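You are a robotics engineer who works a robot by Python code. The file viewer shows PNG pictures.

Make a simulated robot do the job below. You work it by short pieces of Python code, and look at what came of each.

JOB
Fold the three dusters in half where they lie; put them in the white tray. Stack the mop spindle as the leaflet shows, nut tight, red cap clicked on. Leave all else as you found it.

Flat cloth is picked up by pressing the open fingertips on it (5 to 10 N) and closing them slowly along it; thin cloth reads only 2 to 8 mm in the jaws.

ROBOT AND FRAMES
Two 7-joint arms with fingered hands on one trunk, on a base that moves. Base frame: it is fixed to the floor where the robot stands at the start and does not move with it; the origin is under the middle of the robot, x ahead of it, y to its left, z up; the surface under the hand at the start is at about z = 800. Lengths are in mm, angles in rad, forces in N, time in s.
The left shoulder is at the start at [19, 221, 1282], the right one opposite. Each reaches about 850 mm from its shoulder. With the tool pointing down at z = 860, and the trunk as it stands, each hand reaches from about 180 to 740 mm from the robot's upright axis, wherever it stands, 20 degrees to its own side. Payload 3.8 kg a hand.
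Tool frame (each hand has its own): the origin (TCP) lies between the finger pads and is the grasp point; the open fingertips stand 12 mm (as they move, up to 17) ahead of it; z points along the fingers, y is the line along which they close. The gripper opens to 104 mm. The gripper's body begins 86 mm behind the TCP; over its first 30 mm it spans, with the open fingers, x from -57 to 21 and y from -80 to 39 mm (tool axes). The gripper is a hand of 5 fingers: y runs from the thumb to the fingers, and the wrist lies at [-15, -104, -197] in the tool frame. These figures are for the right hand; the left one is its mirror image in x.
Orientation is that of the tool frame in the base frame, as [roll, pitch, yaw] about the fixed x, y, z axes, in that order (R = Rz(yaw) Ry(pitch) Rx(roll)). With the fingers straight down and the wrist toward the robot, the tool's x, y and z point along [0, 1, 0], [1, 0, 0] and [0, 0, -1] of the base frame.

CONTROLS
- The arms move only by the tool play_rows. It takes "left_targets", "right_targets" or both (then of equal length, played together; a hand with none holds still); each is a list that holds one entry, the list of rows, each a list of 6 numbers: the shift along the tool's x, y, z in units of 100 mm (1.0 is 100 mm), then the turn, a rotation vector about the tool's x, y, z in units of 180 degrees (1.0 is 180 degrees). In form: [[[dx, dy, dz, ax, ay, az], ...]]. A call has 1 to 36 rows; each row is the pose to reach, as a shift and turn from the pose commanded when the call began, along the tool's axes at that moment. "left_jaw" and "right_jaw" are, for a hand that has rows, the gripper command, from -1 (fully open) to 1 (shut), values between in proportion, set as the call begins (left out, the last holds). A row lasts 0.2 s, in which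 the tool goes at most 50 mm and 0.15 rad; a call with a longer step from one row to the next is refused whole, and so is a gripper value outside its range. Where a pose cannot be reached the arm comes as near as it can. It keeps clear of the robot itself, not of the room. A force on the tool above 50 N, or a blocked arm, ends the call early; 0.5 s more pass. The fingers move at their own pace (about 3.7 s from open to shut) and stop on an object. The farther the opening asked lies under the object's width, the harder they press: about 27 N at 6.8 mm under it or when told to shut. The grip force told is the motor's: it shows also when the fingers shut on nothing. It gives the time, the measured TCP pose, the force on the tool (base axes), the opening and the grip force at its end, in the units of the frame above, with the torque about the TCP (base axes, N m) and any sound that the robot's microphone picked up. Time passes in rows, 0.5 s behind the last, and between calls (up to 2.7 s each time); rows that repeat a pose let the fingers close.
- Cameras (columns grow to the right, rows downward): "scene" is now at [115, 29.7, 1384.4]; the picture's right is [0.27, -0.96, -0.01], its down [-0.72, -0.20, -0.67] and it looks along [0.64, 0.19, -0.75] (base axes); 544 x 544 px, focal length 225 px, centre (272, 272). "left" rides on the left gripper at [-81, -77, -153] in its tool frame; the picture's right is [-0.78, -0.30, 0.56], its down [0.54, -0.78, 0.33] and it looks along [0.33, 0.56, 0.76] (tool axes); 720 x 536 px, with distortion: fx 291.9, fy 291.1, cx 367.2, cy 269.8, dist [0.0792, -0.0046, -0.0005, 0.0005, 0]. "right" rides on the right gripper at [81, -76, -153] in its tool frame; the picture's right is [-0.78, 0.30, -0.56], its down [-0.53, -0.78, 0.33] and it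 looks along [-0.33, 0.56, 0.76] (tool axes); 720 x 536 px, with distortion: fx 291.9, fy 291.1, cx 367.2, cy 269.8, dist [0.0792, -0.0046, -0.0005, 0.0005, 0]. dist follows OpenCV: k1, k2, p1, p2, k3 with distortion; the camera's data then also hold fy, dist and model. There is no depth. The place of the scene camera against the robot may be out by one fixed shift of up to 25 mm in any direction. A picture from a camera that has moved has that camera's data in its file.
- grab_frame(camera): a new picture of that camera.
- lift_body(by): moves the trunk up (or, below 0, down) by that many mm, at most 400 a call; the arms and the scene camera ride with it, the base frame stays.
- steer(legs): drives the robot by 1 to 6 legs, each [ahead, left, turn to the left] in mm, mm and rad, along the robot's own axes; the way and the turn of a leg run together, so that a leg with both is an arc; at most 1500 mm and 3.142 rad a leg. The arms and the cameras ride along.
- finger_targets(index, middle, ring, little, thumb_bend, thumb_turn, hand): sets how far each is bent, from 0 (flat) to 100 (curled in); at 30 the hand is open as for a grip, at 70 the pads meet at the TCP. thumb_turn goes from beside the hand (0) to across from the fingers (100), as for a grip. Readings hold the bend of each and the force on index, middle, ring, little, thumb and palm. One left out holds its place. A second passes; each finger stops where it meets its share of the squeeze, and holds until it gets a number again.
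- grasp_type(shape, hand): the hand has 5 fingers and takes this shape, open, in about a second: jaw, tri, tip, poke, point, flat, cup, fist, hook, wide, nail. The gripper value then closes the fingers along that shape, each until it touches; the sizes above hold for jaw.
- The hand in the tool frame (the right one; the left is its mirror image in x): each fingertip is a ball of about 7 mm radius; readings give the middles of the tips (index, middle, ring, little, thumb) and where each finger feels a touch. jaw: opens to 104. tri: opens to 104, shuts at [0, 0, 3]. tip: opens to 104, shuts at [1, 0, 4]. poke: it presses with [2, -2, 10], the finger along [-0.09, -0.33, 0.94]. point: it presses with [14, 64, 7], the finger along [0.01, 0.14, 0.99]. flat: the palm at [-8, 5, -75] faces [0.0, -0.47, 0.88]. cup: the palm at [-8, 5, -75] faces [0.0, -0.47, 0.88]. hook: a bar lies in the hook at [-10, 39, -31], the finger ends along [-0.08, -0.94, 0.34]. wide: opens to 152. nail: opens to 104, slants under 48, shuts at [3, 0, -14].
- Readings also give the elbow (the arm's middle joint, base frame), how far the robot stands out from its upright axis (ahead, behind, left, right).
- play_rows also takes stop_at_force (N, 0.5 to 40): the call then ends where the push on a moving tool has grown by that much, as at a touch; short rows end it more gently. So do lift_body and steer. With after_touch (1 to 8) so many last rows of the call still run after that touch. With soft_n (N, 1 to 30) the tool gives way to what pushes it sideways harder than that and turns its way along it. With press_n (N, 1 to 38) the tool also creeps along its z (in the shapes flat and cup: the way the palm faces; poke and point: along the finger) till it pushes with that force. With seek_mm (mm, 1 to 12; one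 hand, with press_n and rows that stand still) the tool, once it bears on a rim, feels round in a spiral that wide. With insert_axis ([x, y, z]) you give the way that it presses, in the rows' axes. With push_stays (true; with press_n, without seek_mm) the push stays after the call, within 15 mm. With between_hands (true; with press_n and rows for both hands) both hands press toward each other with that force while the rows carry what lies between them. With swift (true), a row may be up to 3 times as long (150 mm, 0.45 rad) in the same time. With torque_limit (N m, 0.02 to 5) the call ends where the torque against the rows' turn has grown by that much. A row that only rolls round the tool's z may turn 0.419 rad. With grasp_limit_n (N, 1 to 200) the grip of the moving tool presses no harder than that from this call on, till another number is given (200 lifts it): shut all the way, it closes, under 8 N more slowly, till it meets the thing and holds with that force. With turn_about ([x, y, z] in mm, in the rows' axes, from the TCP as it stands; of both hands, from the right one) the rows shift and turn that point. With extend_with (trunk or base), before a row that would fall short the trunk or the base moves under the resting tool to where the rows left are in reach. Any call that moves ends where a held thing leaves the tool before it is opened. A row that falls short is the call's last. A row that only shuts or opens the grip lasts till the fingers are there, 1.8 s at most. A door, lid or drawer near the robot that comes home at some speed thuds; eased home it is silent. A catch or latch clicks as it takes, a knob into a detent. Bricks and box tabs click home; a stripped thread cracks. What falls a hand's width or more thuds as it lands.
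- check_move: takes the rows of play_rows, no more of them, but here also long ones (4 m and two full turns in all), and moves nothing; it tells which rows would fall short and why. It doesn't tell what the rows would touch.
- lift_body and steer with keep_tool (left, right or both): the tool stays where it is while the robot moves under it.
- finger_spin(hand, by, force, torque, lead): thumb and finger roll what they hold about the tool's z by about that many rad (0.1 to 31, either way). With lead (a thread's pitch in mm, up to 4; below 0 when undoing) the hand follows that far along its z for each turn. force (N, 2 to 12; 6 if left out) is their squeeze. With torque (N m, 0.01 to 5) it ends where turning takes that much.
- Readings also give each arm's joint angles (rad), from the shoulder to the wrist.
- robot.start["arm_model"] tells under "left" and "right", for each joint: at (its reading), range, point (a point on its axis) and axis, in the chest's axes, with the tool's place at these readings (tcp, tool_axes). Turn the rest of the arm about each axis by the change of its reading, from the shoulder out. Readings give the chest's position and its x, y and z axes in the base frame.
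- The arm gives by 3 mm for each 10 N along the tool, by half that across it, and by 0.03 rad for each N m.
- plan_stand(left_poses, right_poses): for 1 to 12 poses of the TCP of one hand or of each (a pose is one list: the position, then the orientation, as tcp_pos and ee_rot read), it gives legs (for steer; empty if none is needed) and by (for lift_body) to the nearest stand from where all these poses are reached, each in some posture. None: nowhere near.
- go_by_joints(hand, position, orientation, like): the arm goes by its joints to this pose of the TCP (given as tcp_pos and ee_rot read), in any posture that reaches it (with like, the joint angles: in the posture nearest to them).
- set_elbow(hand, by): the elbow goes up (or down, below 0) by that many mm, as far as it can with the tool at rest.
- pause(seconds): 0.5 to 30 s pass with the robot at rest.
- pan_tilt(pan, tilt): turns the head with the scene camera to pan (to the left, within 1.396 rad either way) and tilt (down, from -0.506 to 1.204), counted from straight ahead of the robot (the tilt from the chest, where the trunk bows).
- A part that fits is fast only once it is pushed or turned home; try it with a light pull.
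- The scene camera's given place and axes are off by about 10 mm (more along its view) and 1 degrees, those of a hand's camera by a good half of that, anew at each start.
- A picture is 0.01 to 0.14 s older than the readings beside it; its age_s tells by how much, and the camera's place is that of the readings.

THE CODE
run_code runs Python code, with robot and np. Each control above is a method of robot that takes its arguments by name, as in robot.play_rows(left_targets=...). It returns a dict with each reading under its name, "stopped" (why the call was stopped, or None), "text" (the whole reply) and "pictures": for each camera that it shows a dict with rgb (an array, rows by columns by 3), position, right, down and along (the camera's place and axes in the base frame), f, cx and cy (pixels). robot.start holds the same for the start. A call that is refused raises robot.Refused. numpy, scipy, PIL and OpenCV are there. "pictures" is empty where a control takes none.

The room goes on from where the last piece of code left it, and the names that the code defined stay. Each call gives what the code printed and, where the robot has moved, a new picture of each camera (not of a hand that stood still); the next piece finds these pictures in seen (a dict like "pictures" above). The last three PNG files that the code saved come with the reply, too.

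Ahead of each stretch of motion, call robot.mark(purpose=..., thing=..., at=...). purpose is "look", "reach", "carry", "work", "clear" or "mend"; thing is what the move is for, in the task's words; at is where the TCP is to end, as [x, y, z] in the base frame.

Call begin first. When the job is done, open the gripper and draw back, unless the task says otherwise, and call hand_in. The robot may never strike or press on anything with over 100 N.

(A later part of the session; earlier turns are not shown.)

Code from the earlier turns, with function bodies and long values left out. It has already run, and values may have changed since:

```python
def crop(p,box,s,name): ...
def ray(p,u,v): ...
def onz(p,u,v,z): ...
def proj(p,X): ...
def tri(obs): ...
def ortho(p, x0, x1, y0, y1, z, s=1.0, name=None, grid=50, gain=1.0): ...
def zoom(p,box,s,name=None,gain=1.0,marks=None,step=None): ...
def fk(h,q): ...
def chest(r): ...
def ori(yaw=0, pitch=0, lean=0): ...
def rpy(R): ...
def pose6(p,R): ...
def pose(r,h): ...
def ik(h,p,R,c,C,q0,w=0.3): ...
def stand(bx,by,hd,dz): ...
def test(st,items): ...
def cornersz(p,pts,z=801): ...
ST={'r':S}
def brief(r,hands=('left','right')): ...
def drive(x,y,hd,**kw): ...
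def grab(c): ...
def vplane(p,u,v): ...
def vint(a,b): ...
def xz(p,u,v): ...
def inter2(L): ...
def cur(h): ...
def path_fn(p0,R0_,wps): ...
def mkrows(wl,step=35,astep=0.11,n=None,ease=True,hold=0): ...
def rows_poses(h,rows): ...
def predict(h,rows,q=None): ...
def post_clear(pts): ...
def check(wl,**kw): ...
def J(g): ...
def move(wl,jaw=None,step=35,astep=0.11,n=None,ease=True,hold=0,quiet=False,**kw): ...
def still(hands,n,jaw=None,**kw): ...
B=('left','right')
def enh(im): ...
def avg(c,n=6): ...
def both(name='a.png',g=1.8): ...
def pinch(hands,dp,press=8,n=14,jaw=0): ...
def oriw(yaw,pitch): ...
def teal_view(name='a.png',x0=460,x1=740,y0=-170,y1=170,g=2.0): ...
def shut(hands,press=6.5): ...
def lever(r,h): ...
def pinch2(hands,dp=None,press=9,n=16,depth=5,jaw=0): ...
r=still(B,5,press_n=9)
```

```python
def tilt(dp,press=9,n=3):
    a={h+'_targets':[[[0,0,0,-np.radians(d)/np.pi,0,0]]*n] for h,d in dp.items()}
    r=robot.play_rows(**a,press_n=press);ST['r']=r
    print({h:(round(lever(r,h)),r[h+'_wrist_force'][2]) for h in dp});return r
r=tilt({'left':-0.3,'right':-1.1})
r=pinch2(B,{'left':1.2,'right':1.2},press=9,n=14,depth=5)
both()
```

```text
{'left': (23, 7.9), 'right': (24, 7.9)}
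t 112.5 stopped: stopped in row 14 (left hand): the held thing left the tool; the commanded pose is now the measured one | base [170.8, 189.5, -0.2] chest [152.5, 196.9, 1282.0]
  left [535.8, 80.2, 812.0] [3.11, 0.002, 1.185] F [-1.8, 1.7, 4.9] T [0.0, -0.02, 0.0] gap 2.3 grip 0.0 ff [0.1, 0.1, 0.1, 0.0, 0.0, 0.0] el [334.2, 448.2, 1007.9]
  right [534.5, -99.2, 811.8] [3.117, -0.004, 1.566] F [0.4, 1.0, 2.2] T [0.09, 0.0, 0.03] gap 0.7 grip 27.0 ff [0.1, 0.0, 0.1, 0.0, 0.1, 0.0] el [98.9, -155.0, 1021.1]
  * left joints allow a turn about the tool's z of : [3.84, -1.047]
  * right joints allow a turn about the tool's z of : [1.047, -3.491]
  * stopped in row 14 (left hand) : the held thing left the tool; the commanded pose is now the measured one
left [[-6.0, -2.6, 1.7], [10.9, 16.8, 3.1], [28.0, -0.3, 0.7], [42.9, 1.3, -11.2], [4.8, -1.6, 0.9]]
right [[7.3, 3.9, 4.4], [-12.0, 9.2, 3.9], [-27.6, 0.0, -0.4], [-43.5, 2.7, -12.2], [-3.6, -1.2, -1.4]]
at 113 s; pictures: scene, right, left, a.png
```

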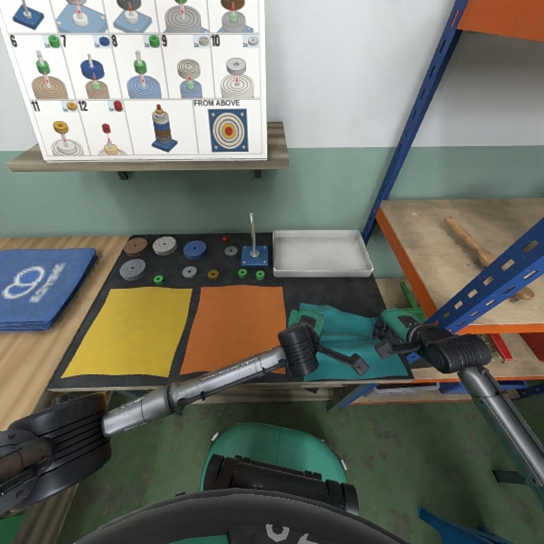

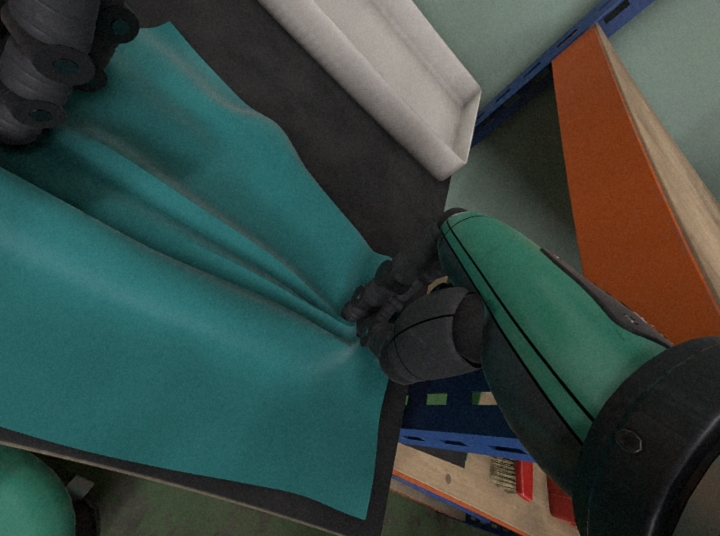

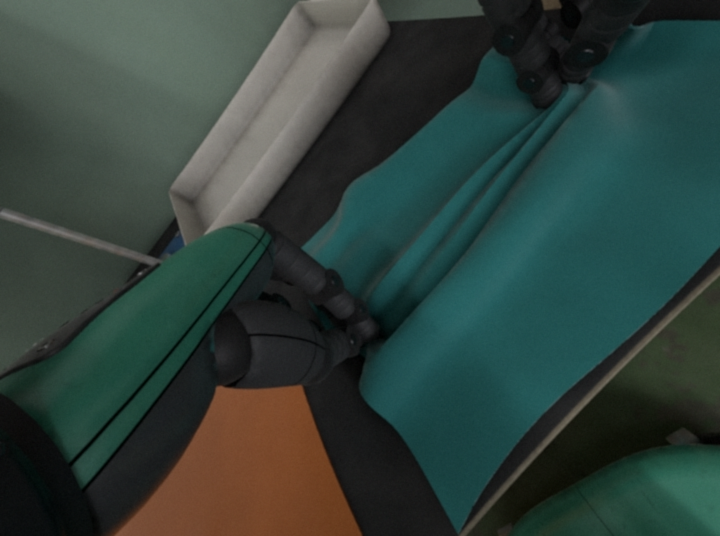

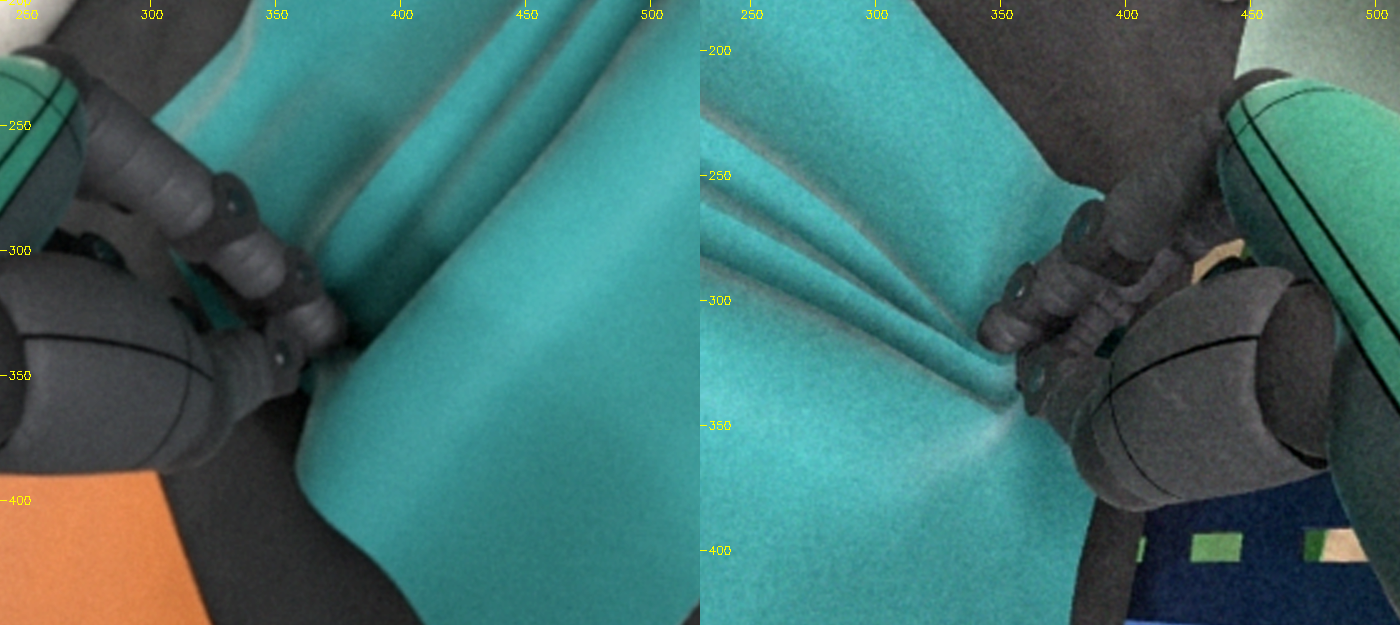

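```python
r=brief(robot.pause(seconds=0.5));print(r['left_fingertips'],r['right_fingertips'])
r=move({'left':[([536,81,842],ori(-22,0))],'right':[([535,-99,840],ori(0,0))]},step=8)
print(r['left_fingertips'],r['right_fingertips'])
both()
```

```text
t 113.2 stopped: None | base [171.0, 189.5, -0.2] chest [153.2, 196.4, 1282.2]
  left [537.6, 79.6, 812.0] [3.11, 0.002, 1.185] F [0.8, 1.8, 4.8] T [-0.06, -0.04, -0.03] gap 0.0 grip 27.0 ff [0.0, 0.0, 0.1, 0.1, 0.0, 0.1] el [335.0, 446.9, 1008.1]
  right [535.0, -100.1, 811.7] [3.119, -0.004, 1.566] F [-0.3, 0.8, 2.8] T [0.03, 0.04, 0.0] gap 0.0 grip 27.3 ff [0.0, 0.0, 0.0, 0.0, 0.0, 0.0] el [100.1, -155.0, 1021.0]
  * left_mean force : [-0.76, 0.98, 5.09]
  * right_mean force : [0.42, 0.83, 2.44]
[[-4.1, -2.0, 1.9], [11.5, 15.9, 3.2], [28.4, 3.8, 0.0], [42.5, 6.2, -12.0], [6.4, 8.1, -1.3]] [[7.3, 3.9, 4.4], [-11.1, 9.7, 4.2], [-27.6, 0.0, -0.4], [-43.5, 2.7, -12.2], [-3.6, -1.2, -1.4]]
t 114.7 stopped: None | base [171.0, 189.5, -0.2] chest [153.4, 196.2, 1282.2]
  left [535.6, 81.4, 839.9] [-3.136, -0.003, 1.185] F [-0.3, -0.2, -0.5] T [0.01, -0.06, 0.01] gap 0.0 grip 2.8 ff [0.1, 0.0, 0.0, 0.1, 0.0, 0.0] el [340.0, 444.9, 1010.0]
  right [534.4, -99.0, 838.7] [-3.136, -0.004, 1.567] F [0.3, 0.1, -0.4] T [0.02, 0.02, 0.01] gap 0.0 grip 27.2 ff [0.0, 0.0, 0.1, 0.0, 0.1, 0.0] el [104.9, -160.9, 1022.9]
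  * left joints allow a turn about the tool's z of : [3.84, -1.047]
  * right joints allow a turn about the tool's z of : [1.222, -3.491]
[[-5.8, -3.0, 0.1], [12.2, 15.8, 3.3], [28.0, 2.4, 1.3], [42.5, 6.2, -12.0], [4.6, 7.1, -0.3]] [[7.3, 3.9, 4.4], [-10.2, 10.7, 3.9], [-27.6, 0.0, -0.4], [-43.5, 2.7, -12.2], [-3.6, -1.2, -1.4]]
at 115 s; pictures: scene, right, left, a.png
```

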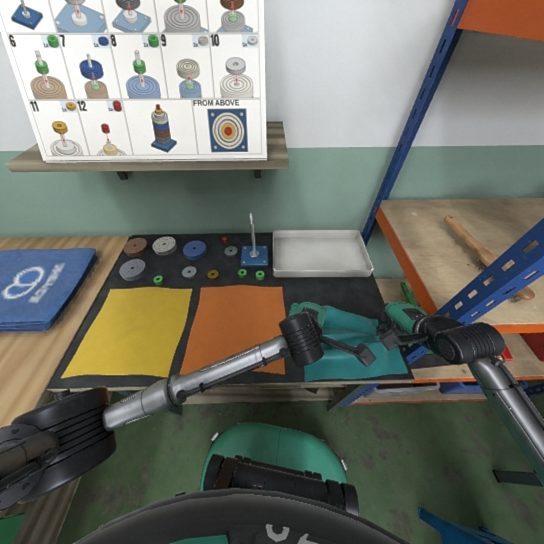

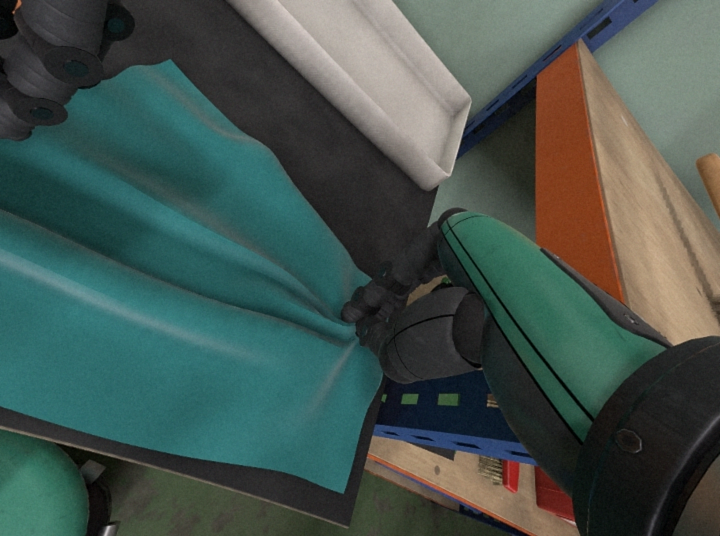

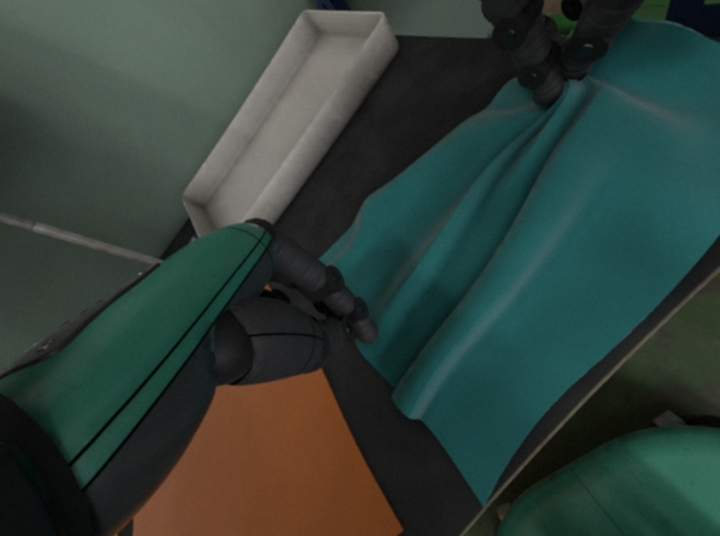

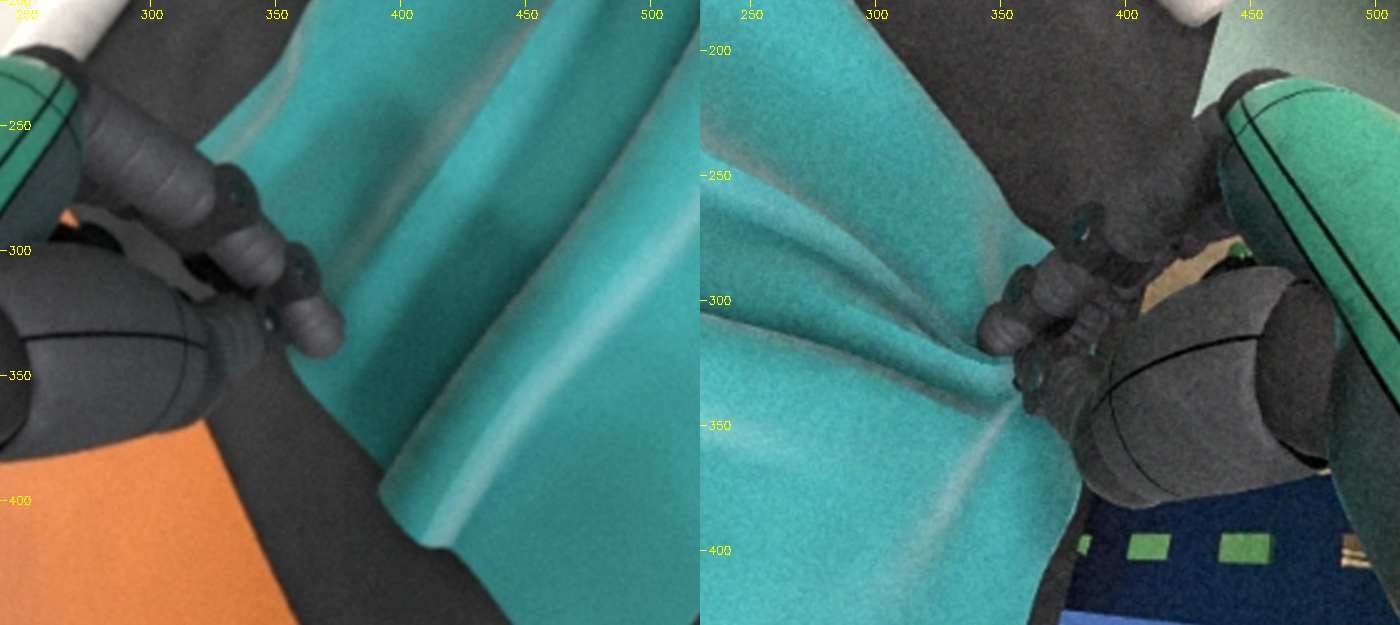

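```python
pl,pr=teal_view(x0=400,x1=700)
zoom(pl,(280,180,560,536),3.5,'b.png',2.0)
```

```text
at 115 s; pictures: a.png, b.png
```

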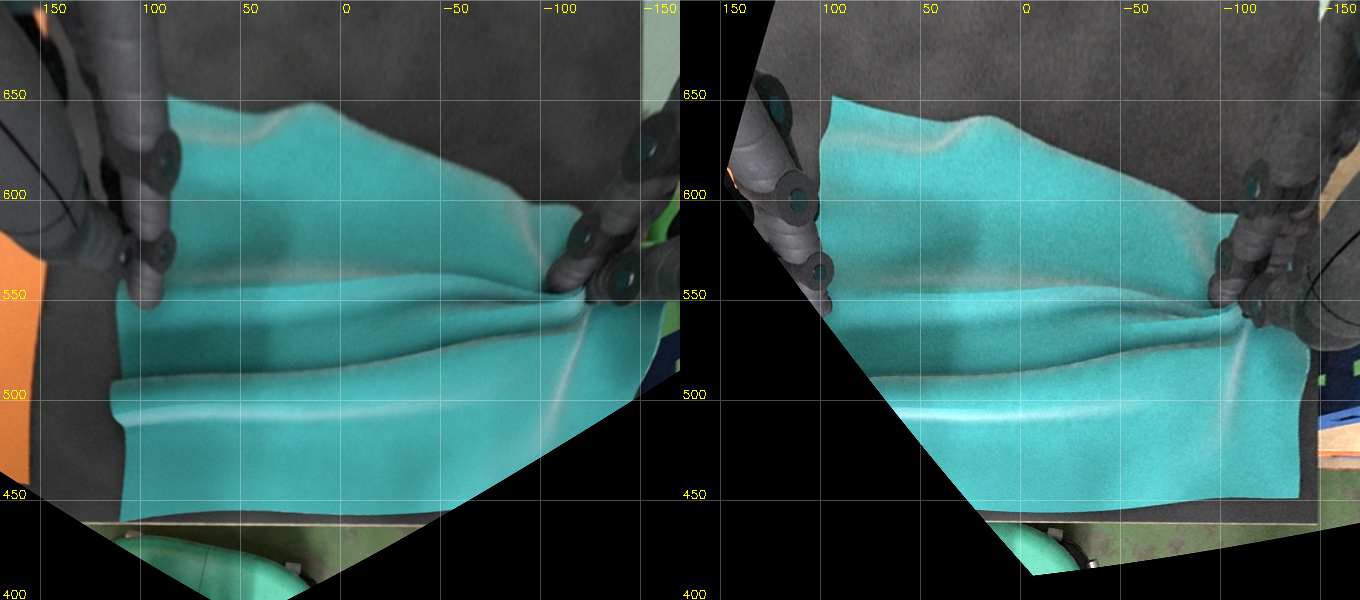

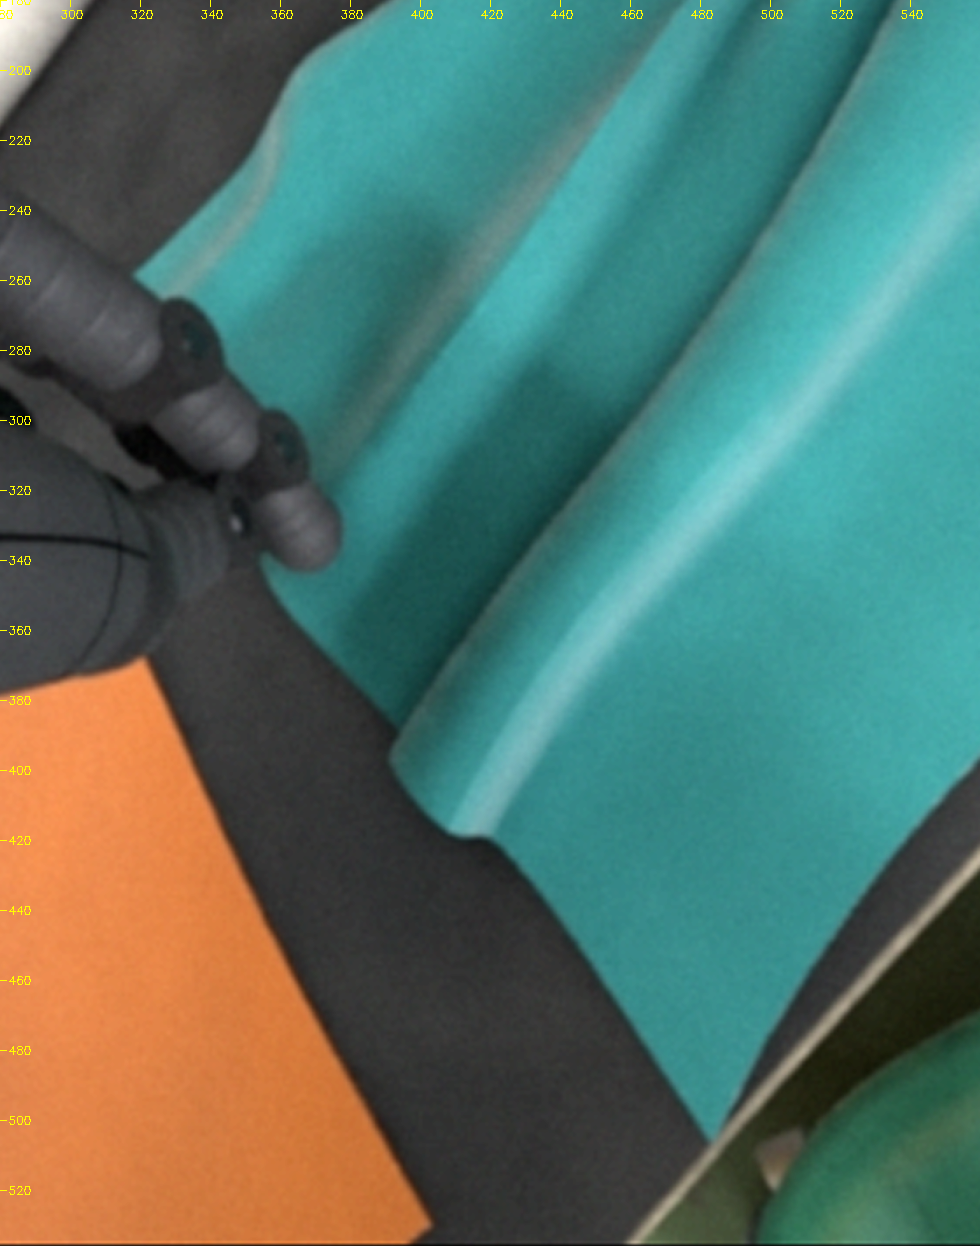

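```python
def at_tip(tip,R,off):   # TCP so that the tool point off lies at tip
    return np.array(tip,float)-R@np.array(off,float)
def thumb_off(g): return [0,-(g/2+7),3]
robot.mark(purpose='mend',thing='teal duster',at=[560,76,815])
Rl=ori(-26,6);to=thumb_off(60)
r=move({'left':[(at_tip([478,91,838],Rl,to),Rl),(at_tip([468,91,822],Rl,to),Rl),(at_tip([468,91,813],Rl,to),Rl)]},jaw=60,n=11,quiet=True)
r=still(('left',),4,press_n=4)
p=pose(r,'left')[0]
r=move({'left':[(p+[-28,0,0],Rl)]},step=10,press_n=4)
pl,pr=teal_view(x0=380,x1=700)
```

```text
t 118.3 stopped: None | base [171.0, 189.5, -0.2] chest [152.9, 196.5, 1282.2]
  left [500.5, 74.6, 816.8] [3.042, 0.003, 1.122] F [-0.3, 0.4, 4.0] T [0.07, 0.11, 0.01] gap 59.5 grip 0.0 ff [0.0, 0.0, 0.0, 0.0, 0.0, 0.0] el [313.7, 460.9, 1004.0]
  * left_mean force : [-0.07, 0.25, 1.67]
  * right_mean force : [0.46, -0.01, -0.26]
  * left joints allow a turn about the tool's z of : [4.189, -0.873]
t 119.4 stopped: None | base [171.0, 189.5, -0.2] chest [153.5, 196.5, 1282.2]
  left [476.1, 74.6, 816.7] [3.03, 0.0, 1.114] F [4.7, 0.0, 6.6] T [0.1, 0.13, -0.1] gap 57.6 grip 0.0 ff [0.0, 0.0, 0.1, 0.0, 0.1, 0.0] el [301.0, 465.2, 1001.0]
  * left joints allow a turn about the tool's z of : [4.538, -0.698]
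at 120 s; pictures: scene, left, a.png
```

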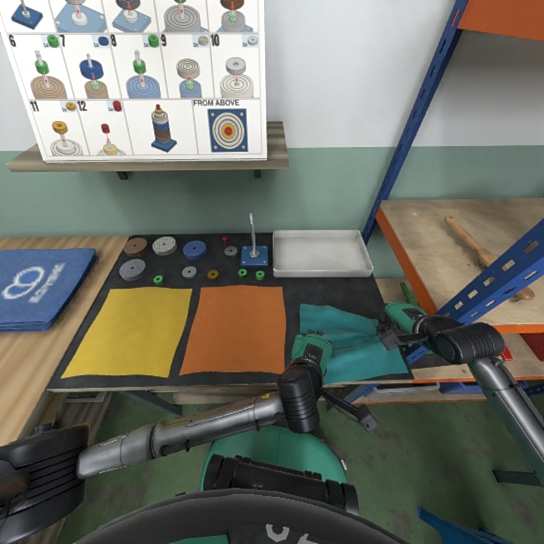

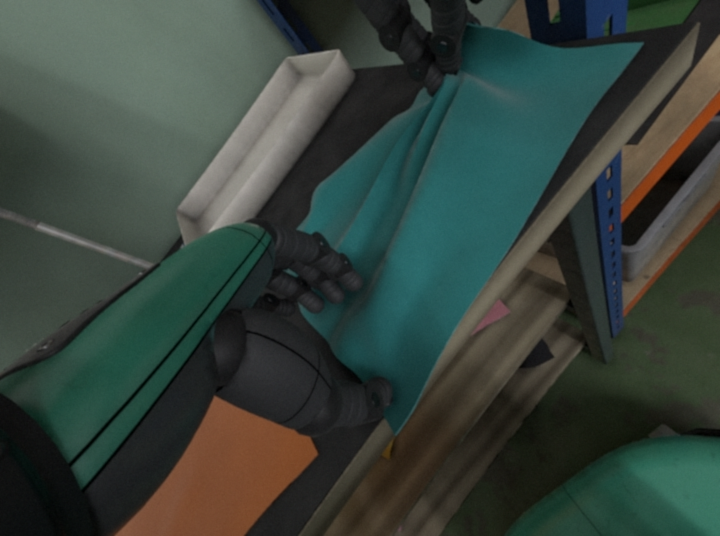

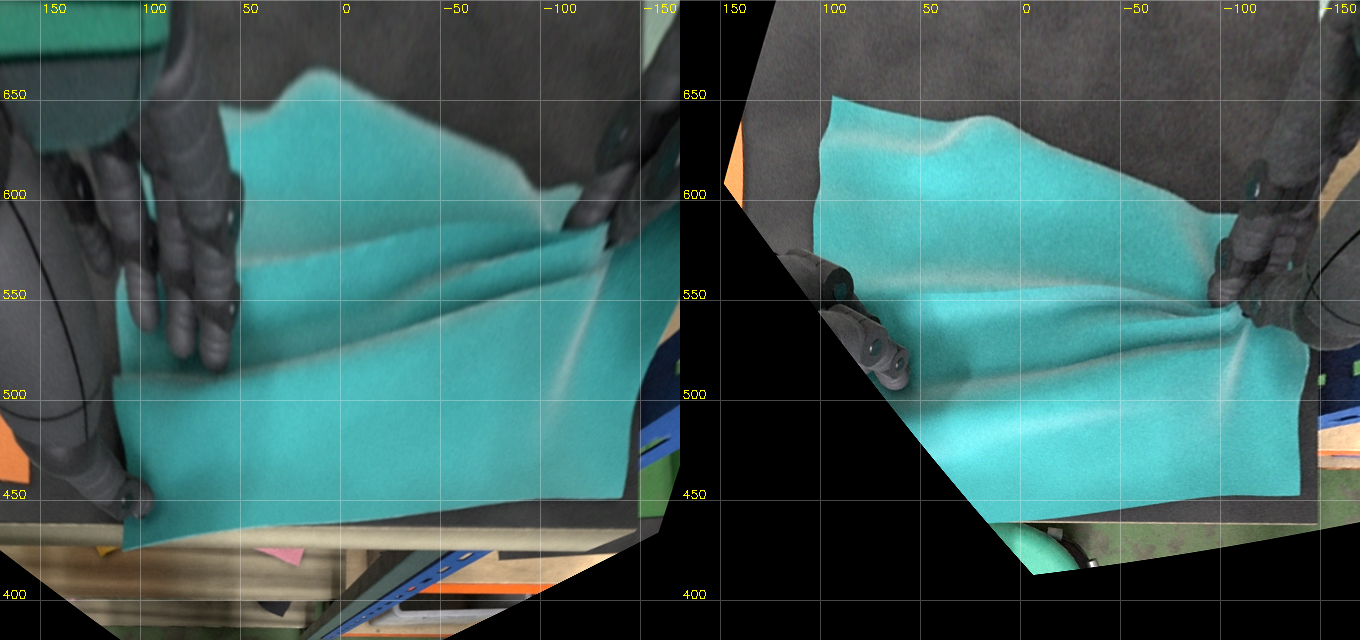

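```python
r=move({'left':[(at_tip([452,90,826],Rl,to),Rl),(at_tip([486,90,828],Rl,to),Rl),(at_tip([493,90,813],Rl,to),Rl)]},step=14,quiet=True)
r=still(('left',),4,press_n=4)
p=pose(r,'left')[0]
r=move({'left':[(p+[50,0,0],Rl)]},step=8,press_n=4)
pl,pr=teal_view(x0=400,x1=700)
both('b.png')
```

```text
t 124.2 stopped: None | base [171.0, 189.5, -0.2] chest [152.9, 196.4, 1282.2]
  left [523.1, 73.7, 816.8] [3.037, -0.002, 1.116] F [0.3, 0.3, 4.2] T [0.05, 0.14, -0.03] gap 59.8 grip 0.2 ff [0.0, 0.1, 0.0, 0.0, 0.1, 0.1] el [320.8, 456.0, 1005.0]
  * left_mean force : [0.11, 0.22, 3.67]
  * right_mean force : [0.42, 0.1, -0.11]
  * left joints allow a turn about the tool's z of : [4.189, -1.047]
t 126.3 stopped: None | base [171.0, 189.5, -0.2] chest [153.3, 196.2, 1282.2]
  left [573.4, 74.1, 817.1] [3.035, -0.002, 1.117] F [-0.1, -0.6, 2.7] T [-0.01, 0.08, 0.02] gap 59.4 grip 0.1 ff [0.1, 0.0, 0.0, 0.0, 0.0, 0.1] el [343.0, 447.1, 1011.0]
  * left joints allow a turn about the tool's z of : [3.665, -1.047]
at 126 s; pictures: scene, left, a.png, b.png
```

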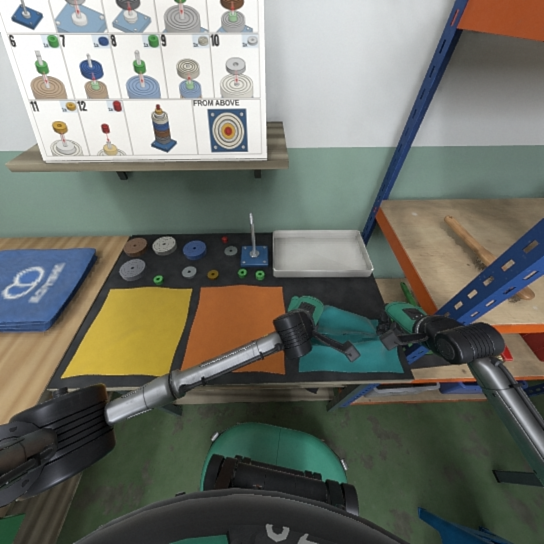

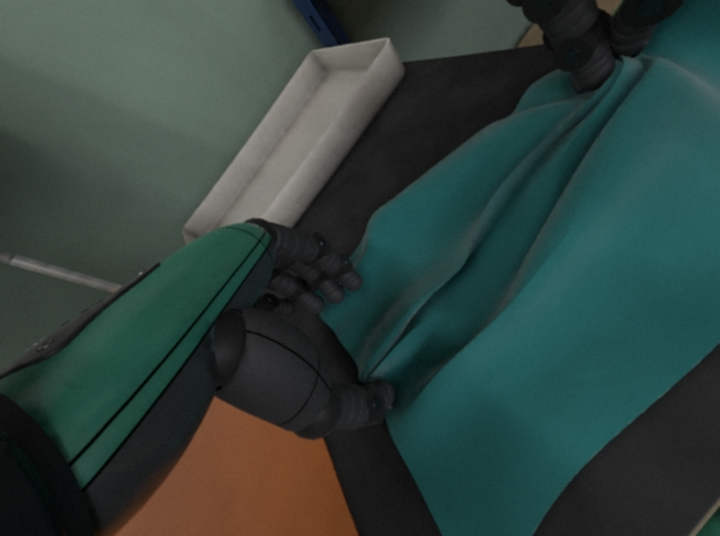

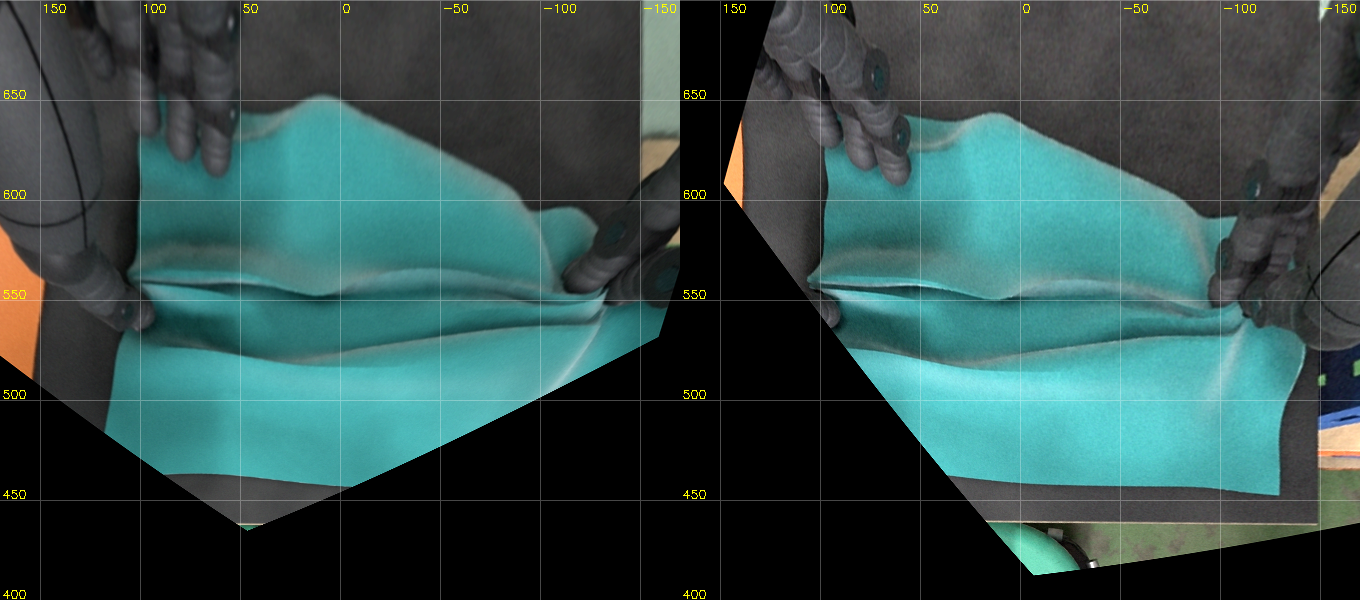

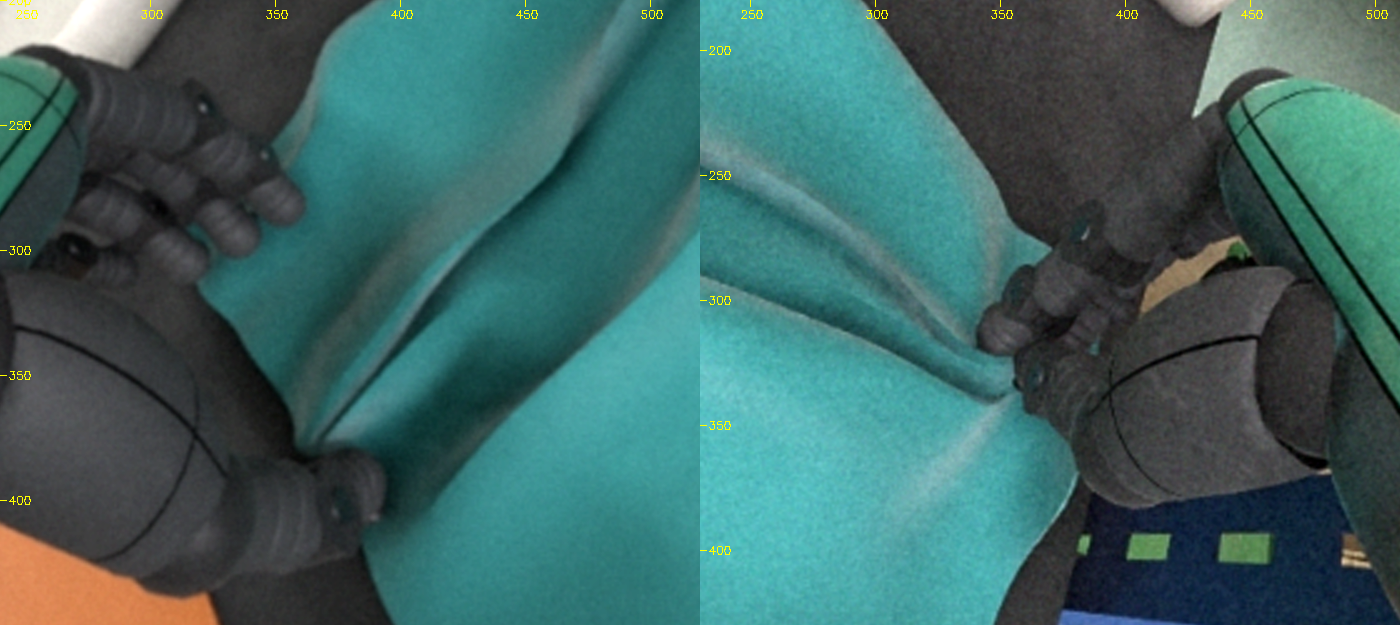

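```python
R1=ori(-26,1.0)
r=move({'left':[([571,73.5,816.0],ori(-26,2)),([551,81,815.0],R1)]},jaw=0,n=11,ease=False,hold=4,grasp_limit_n=14)
print(r['left_fingertips'])
both()
```

```text
t 129.6 stopped: None | base [171.0, 189.5, -0.2] chest [153.3, 196.3, 1282.2]
  left [551.1, 81.0, 815.1] [3.12, 0.007, 1.119] F [1.9, 0.0, 3.2] T [0.05, 0.01, 0.01] gap 0.0 grip 14.2 ff [0.0, 0.1, 0.1, 0.0, 0.0, 0.0] el [339.0, 449.2, 1010.0]
  * left_mean force : [1.19, -0.67, 2.53]
  * right_mean force : [0.44, 0.15, -0.13]
  * left joints allow a turn about the tool's z of : [3.665, -1.047]
[[-4.6, 4.2, 3.5], [11.3, 2.5, 4.1], [28.7, 0.6, 0.3], [43.6, 1.5, -12.0], [0.3, -10.9, 4.5]]
at 130 s; pictures: scene, left, a.png
```

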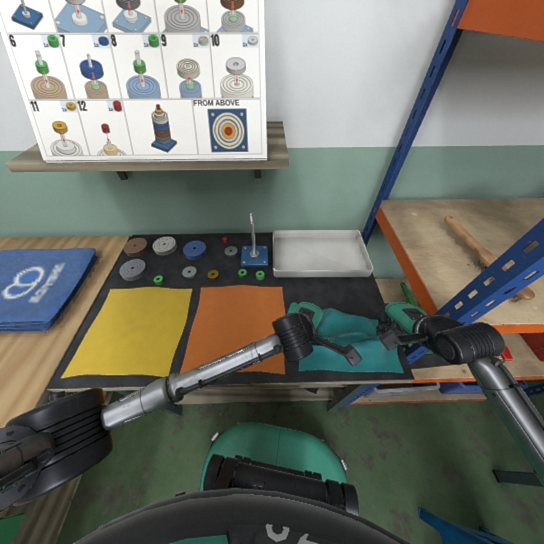

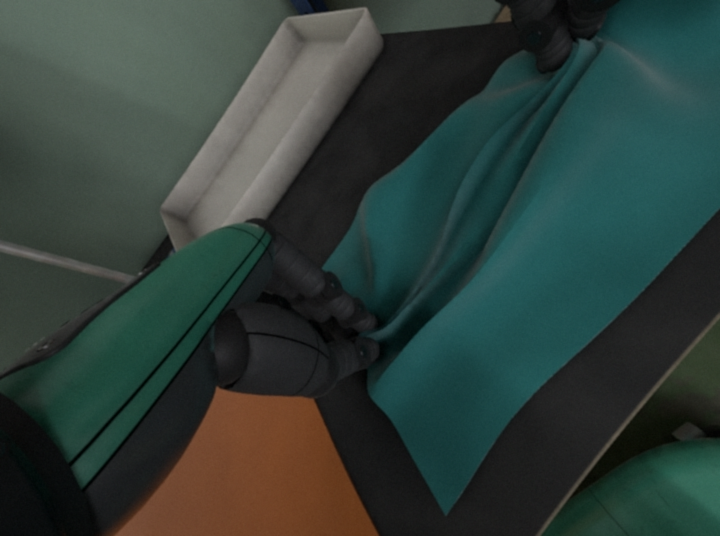

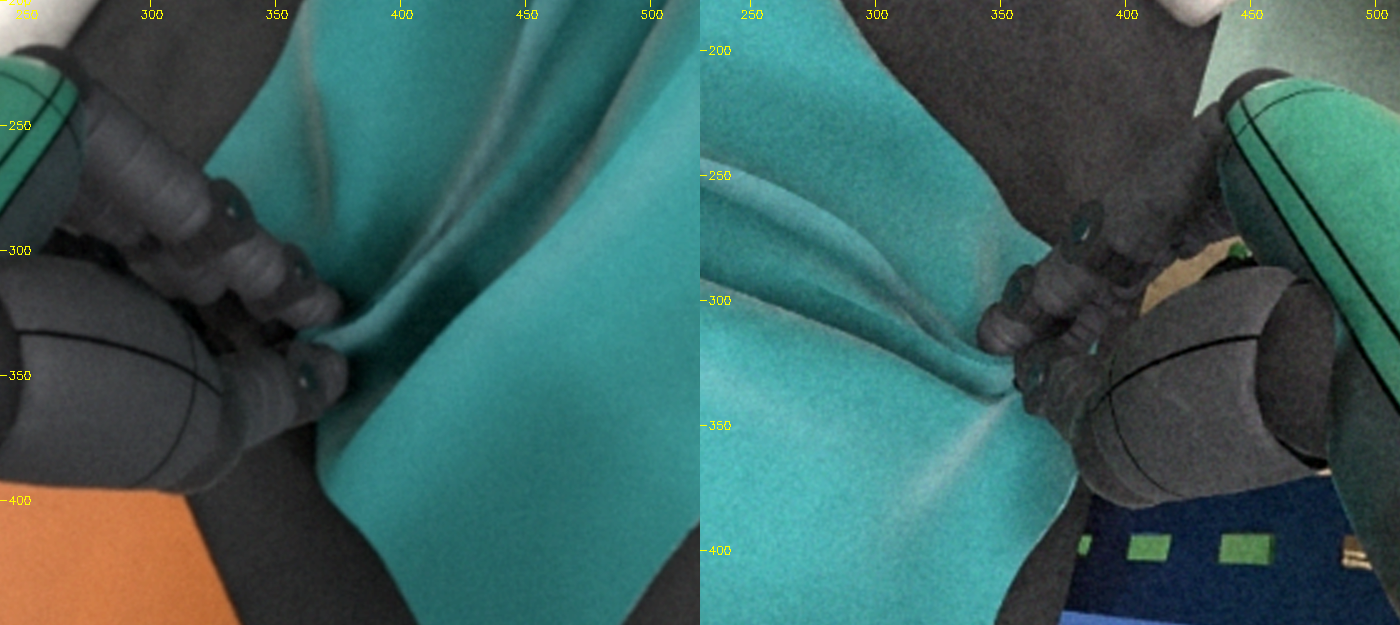

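```python
robot.mark(purpose='work',thing='teal duster',at=[545,-99,940])
r=move({'left':[([550,82,845],ori(-26,0)),([546,84,900],ori(-26)),([542,85,950],ori(-26))],'right':[([537,-99,850],ori(0)),([540,-99,898],ori(0)),([542,-99,947],ori(0))]},step=14)
print(r['left_fingertips'],r['right_fingertips'])
zoom(grab('scene'),(260,250,440,400),6,'b.png',1.4)
```

```text
t 132.8 stopped: None | base [171.0, 189.5, -0.2] chest [153.1, 196.3, 1282.5]
  left [541.9, 84.3, 948.9] [-3.138, -0.003, 1.121] F [-0.2, -0.2, -0.2] T [0.01, -0.03, 0.01] gap 0.0 grip 14.0 ff [0.0, 0.0, 0.0, 0.0, 0.0, 0.1] el [369.0, 434.1, 1021.0]
  right [541.9, -99.3, 947.5] [3.138, 0.005, 1.578] F [0.5, 0.0, 0.0] T [0.02, 0.06, 0.02] gap 0.0 grip 26.7 ff [0.0, 0.0, 0.1, 0.0, 0.1, 0.1] el [134.9, -182.0, 1031.9]
  * left joints allow a turn about the tool's z of : [4.014, -0.873]
  * right joints allow a turn about the tool's z of : [1.745, -3.665]
[[-6.5, 4.4, 4.1], [11.3, 2.5, 4.1], [28.7, 0.6, 0.3], [43.6, 1.5, -12.0], [0.3, -10.9, 4.5]] [[7.3, 3.9, 4.4], [-10.2, 10.7, 3.9], [-27.6, 0.0, -0.4], [-43.5, 2.7, -12.2], [-3.6, -1.2, -1.4]]
at 133 s; pictures: scene, right, left, b.png
```

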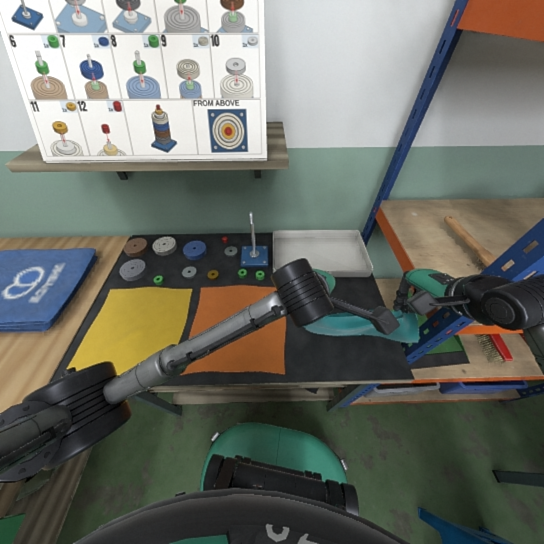

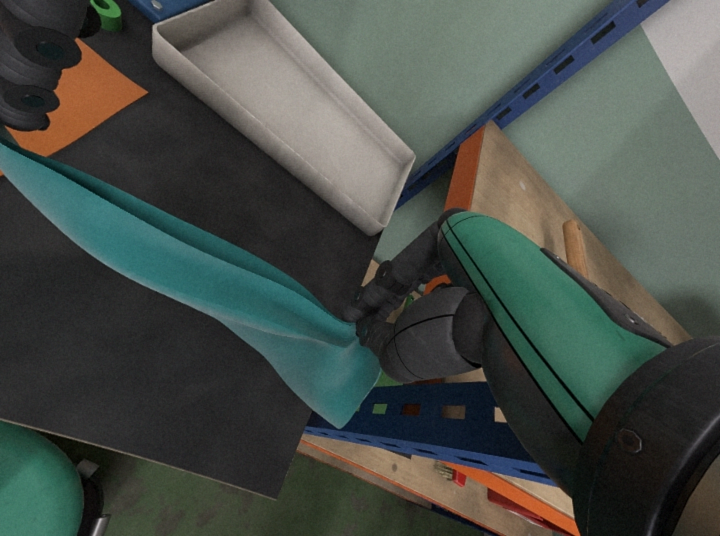

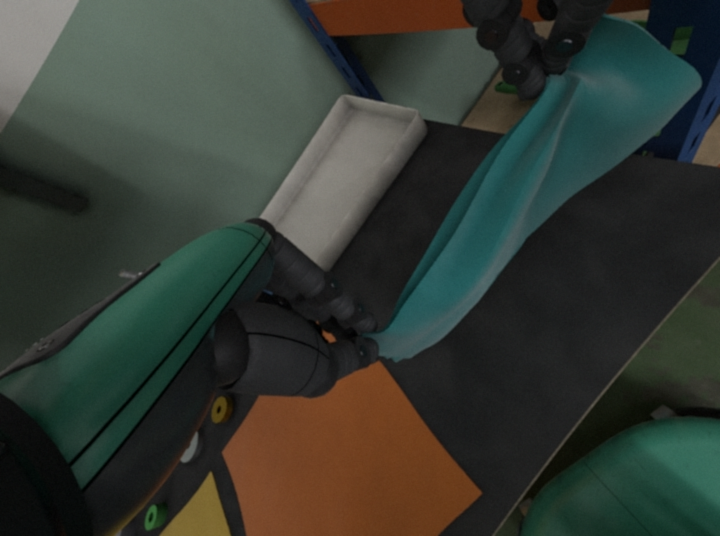

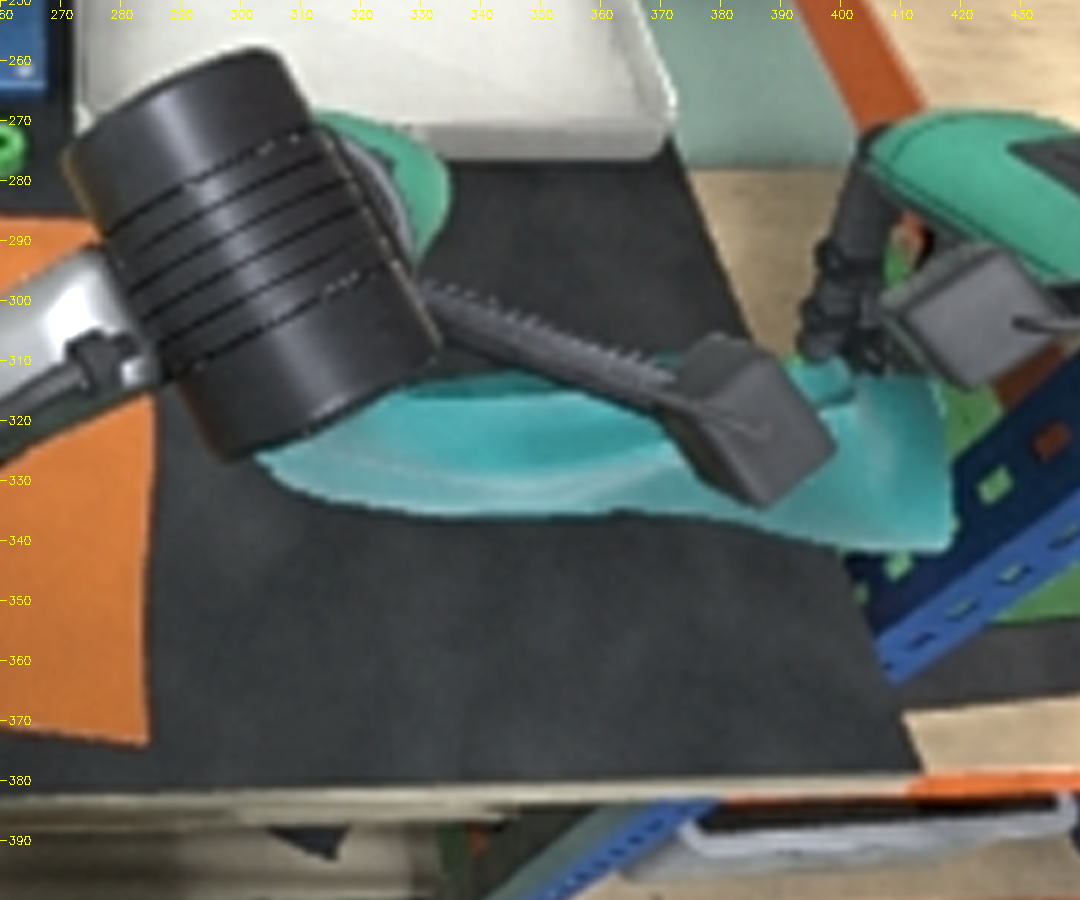

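```python
r=move({'left':[([528,102,930],oriw(-24,-12))],'right':[([528,-99,927],oriw(0,-12))]},step=10)
both()
```

```text
t 134.5 stopped: None | base [171.0, 189.5, -0.2] chest [153.3, 196.3, 1282.5]
  left [528.0, 100.5, 930.1] [-2.949, 0.087, 1.155] F [0.2, -5.3, 0.4] T [-0.01, 0.02, 0.06] gap 0.0 grip 13.7 ff [0.0, 0.1, 0.0, 0.1, 0.0, 0.0] el [359.9, 437.1, 1017.0]
  right [528.1, -95.8, 926.9] [-2.935, -0.004, 1.57] F [0.9, 5.9, 0.2] T [-0.05, 0.13, -0.06] gap 0.0 grip 26.4 ff [0.1, 0.1, 0.0, 0.1, 0.0, 0.0] el [163.9, -182.1, 1032.1]
  * left joints allow a turn about the tool's z of : [3.84, -0.698]
  * right joints allow a turn about the tool's z of : [1.396, -3.491]
at 135 s; pictures: scene, right, left, a.png
```

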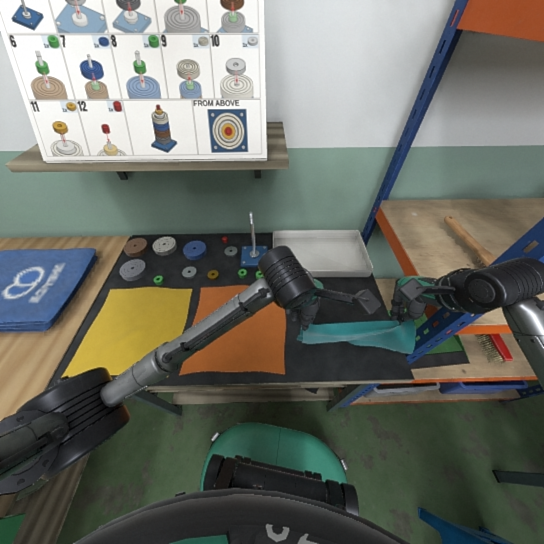

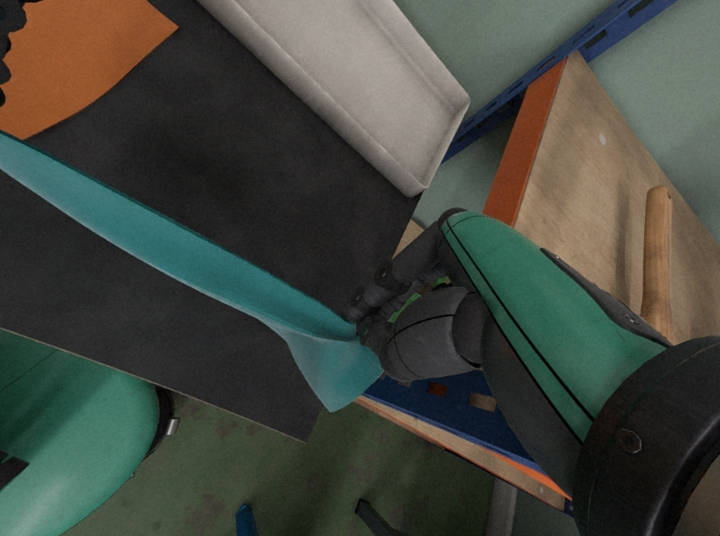

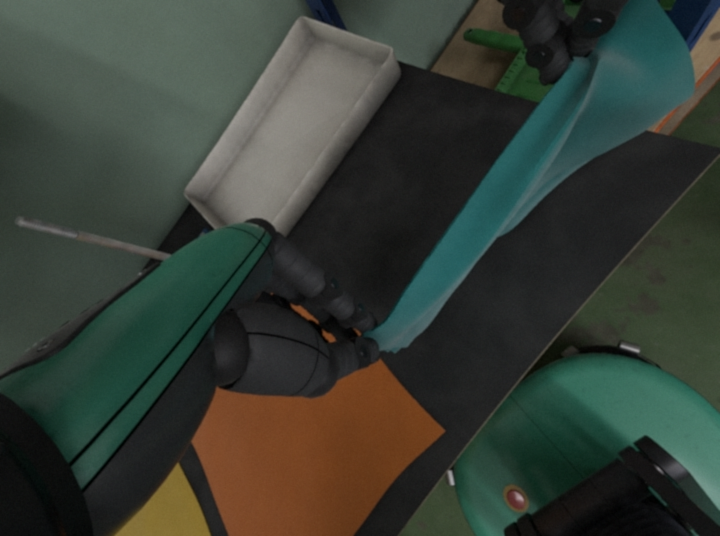

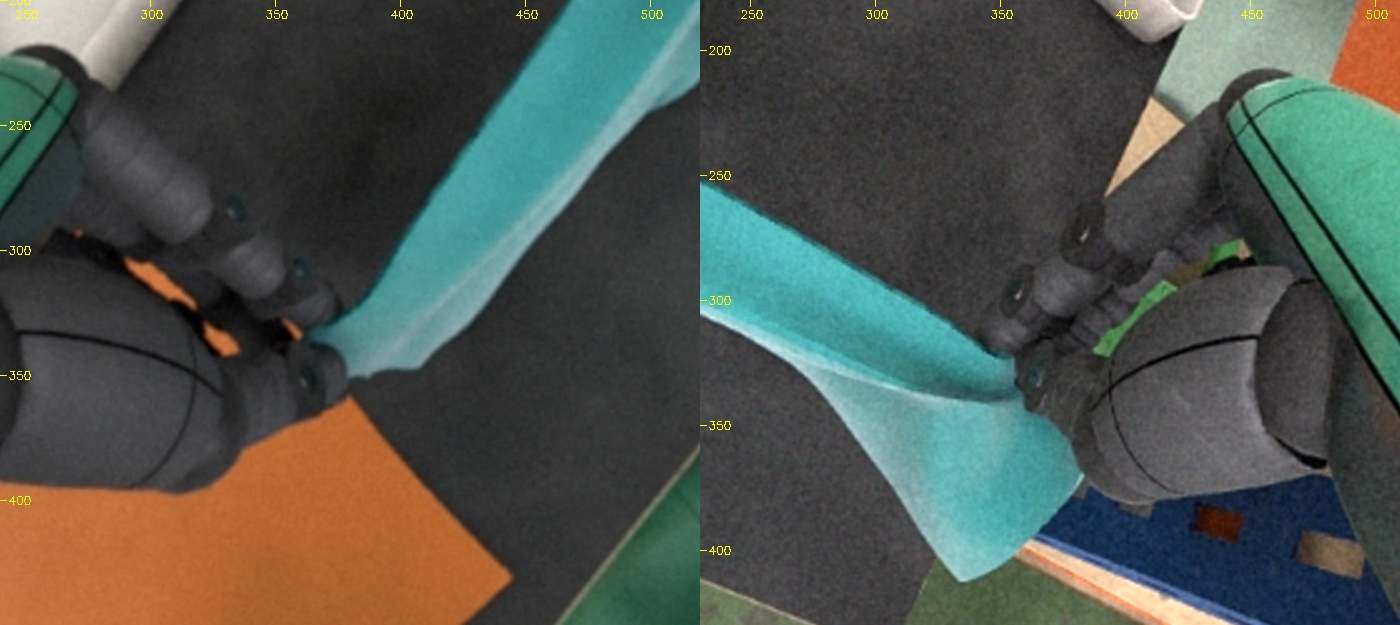

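```python
r=move({'left':[([545,95,898],oriw(-24,-18)),([590,95,852],oriw(-24,-18)),([645,95,828],oriw(-24,-15)),([668,95,824],oriw(-24,-12))],
        'right':[([545,-96,895],oriw(0,-18)),([590,-96,849],oriw(0,-18)),([645,-96,825],oriw(0,-15)),([668,-96,821],oriw(0,-12))]},step=14)
pl,pr=teal_view(x0=480,x1=740)
zoom(grab('scene'),(280,260,420,380),7,'b.png',1.5)
```

```text
t 142.3 stopped: None | base [171.0, 189.5, -0.2] chest [153.5, 196.3, 1282.5]
  left [667.5, 96.7, 824.3] [-2.943, 0.084, 1.163] F [-0.3, -2.8, -0.1] T [0.01, -0.03, 0.06] gap 0.0 grip 13.8 ff [0.0, 0.1, 0.0, 0.0, 0.0, 0.0] el [411.0, 405.0, 1046.0]
  right [667.7, -98.0, 820.2] [-2.923, -0.002, 1.568] F [0.6, 3.2, 0.0] T [-0.07, 0.11, -0.04] gap 0.0 grip 26.4 ff [0.1, 0.0, 0.1, 0.0, 0.0, 0.0] el [278.9, -133.0, 1041.2]
  * left joints allow a turn about the tool's z of : [1.396, -1.396]
  * right joints allow a turn about the tool's z of : [1.571, -1.047]
at 142 s; pictures: scene, right, left, a.png, b.png
```

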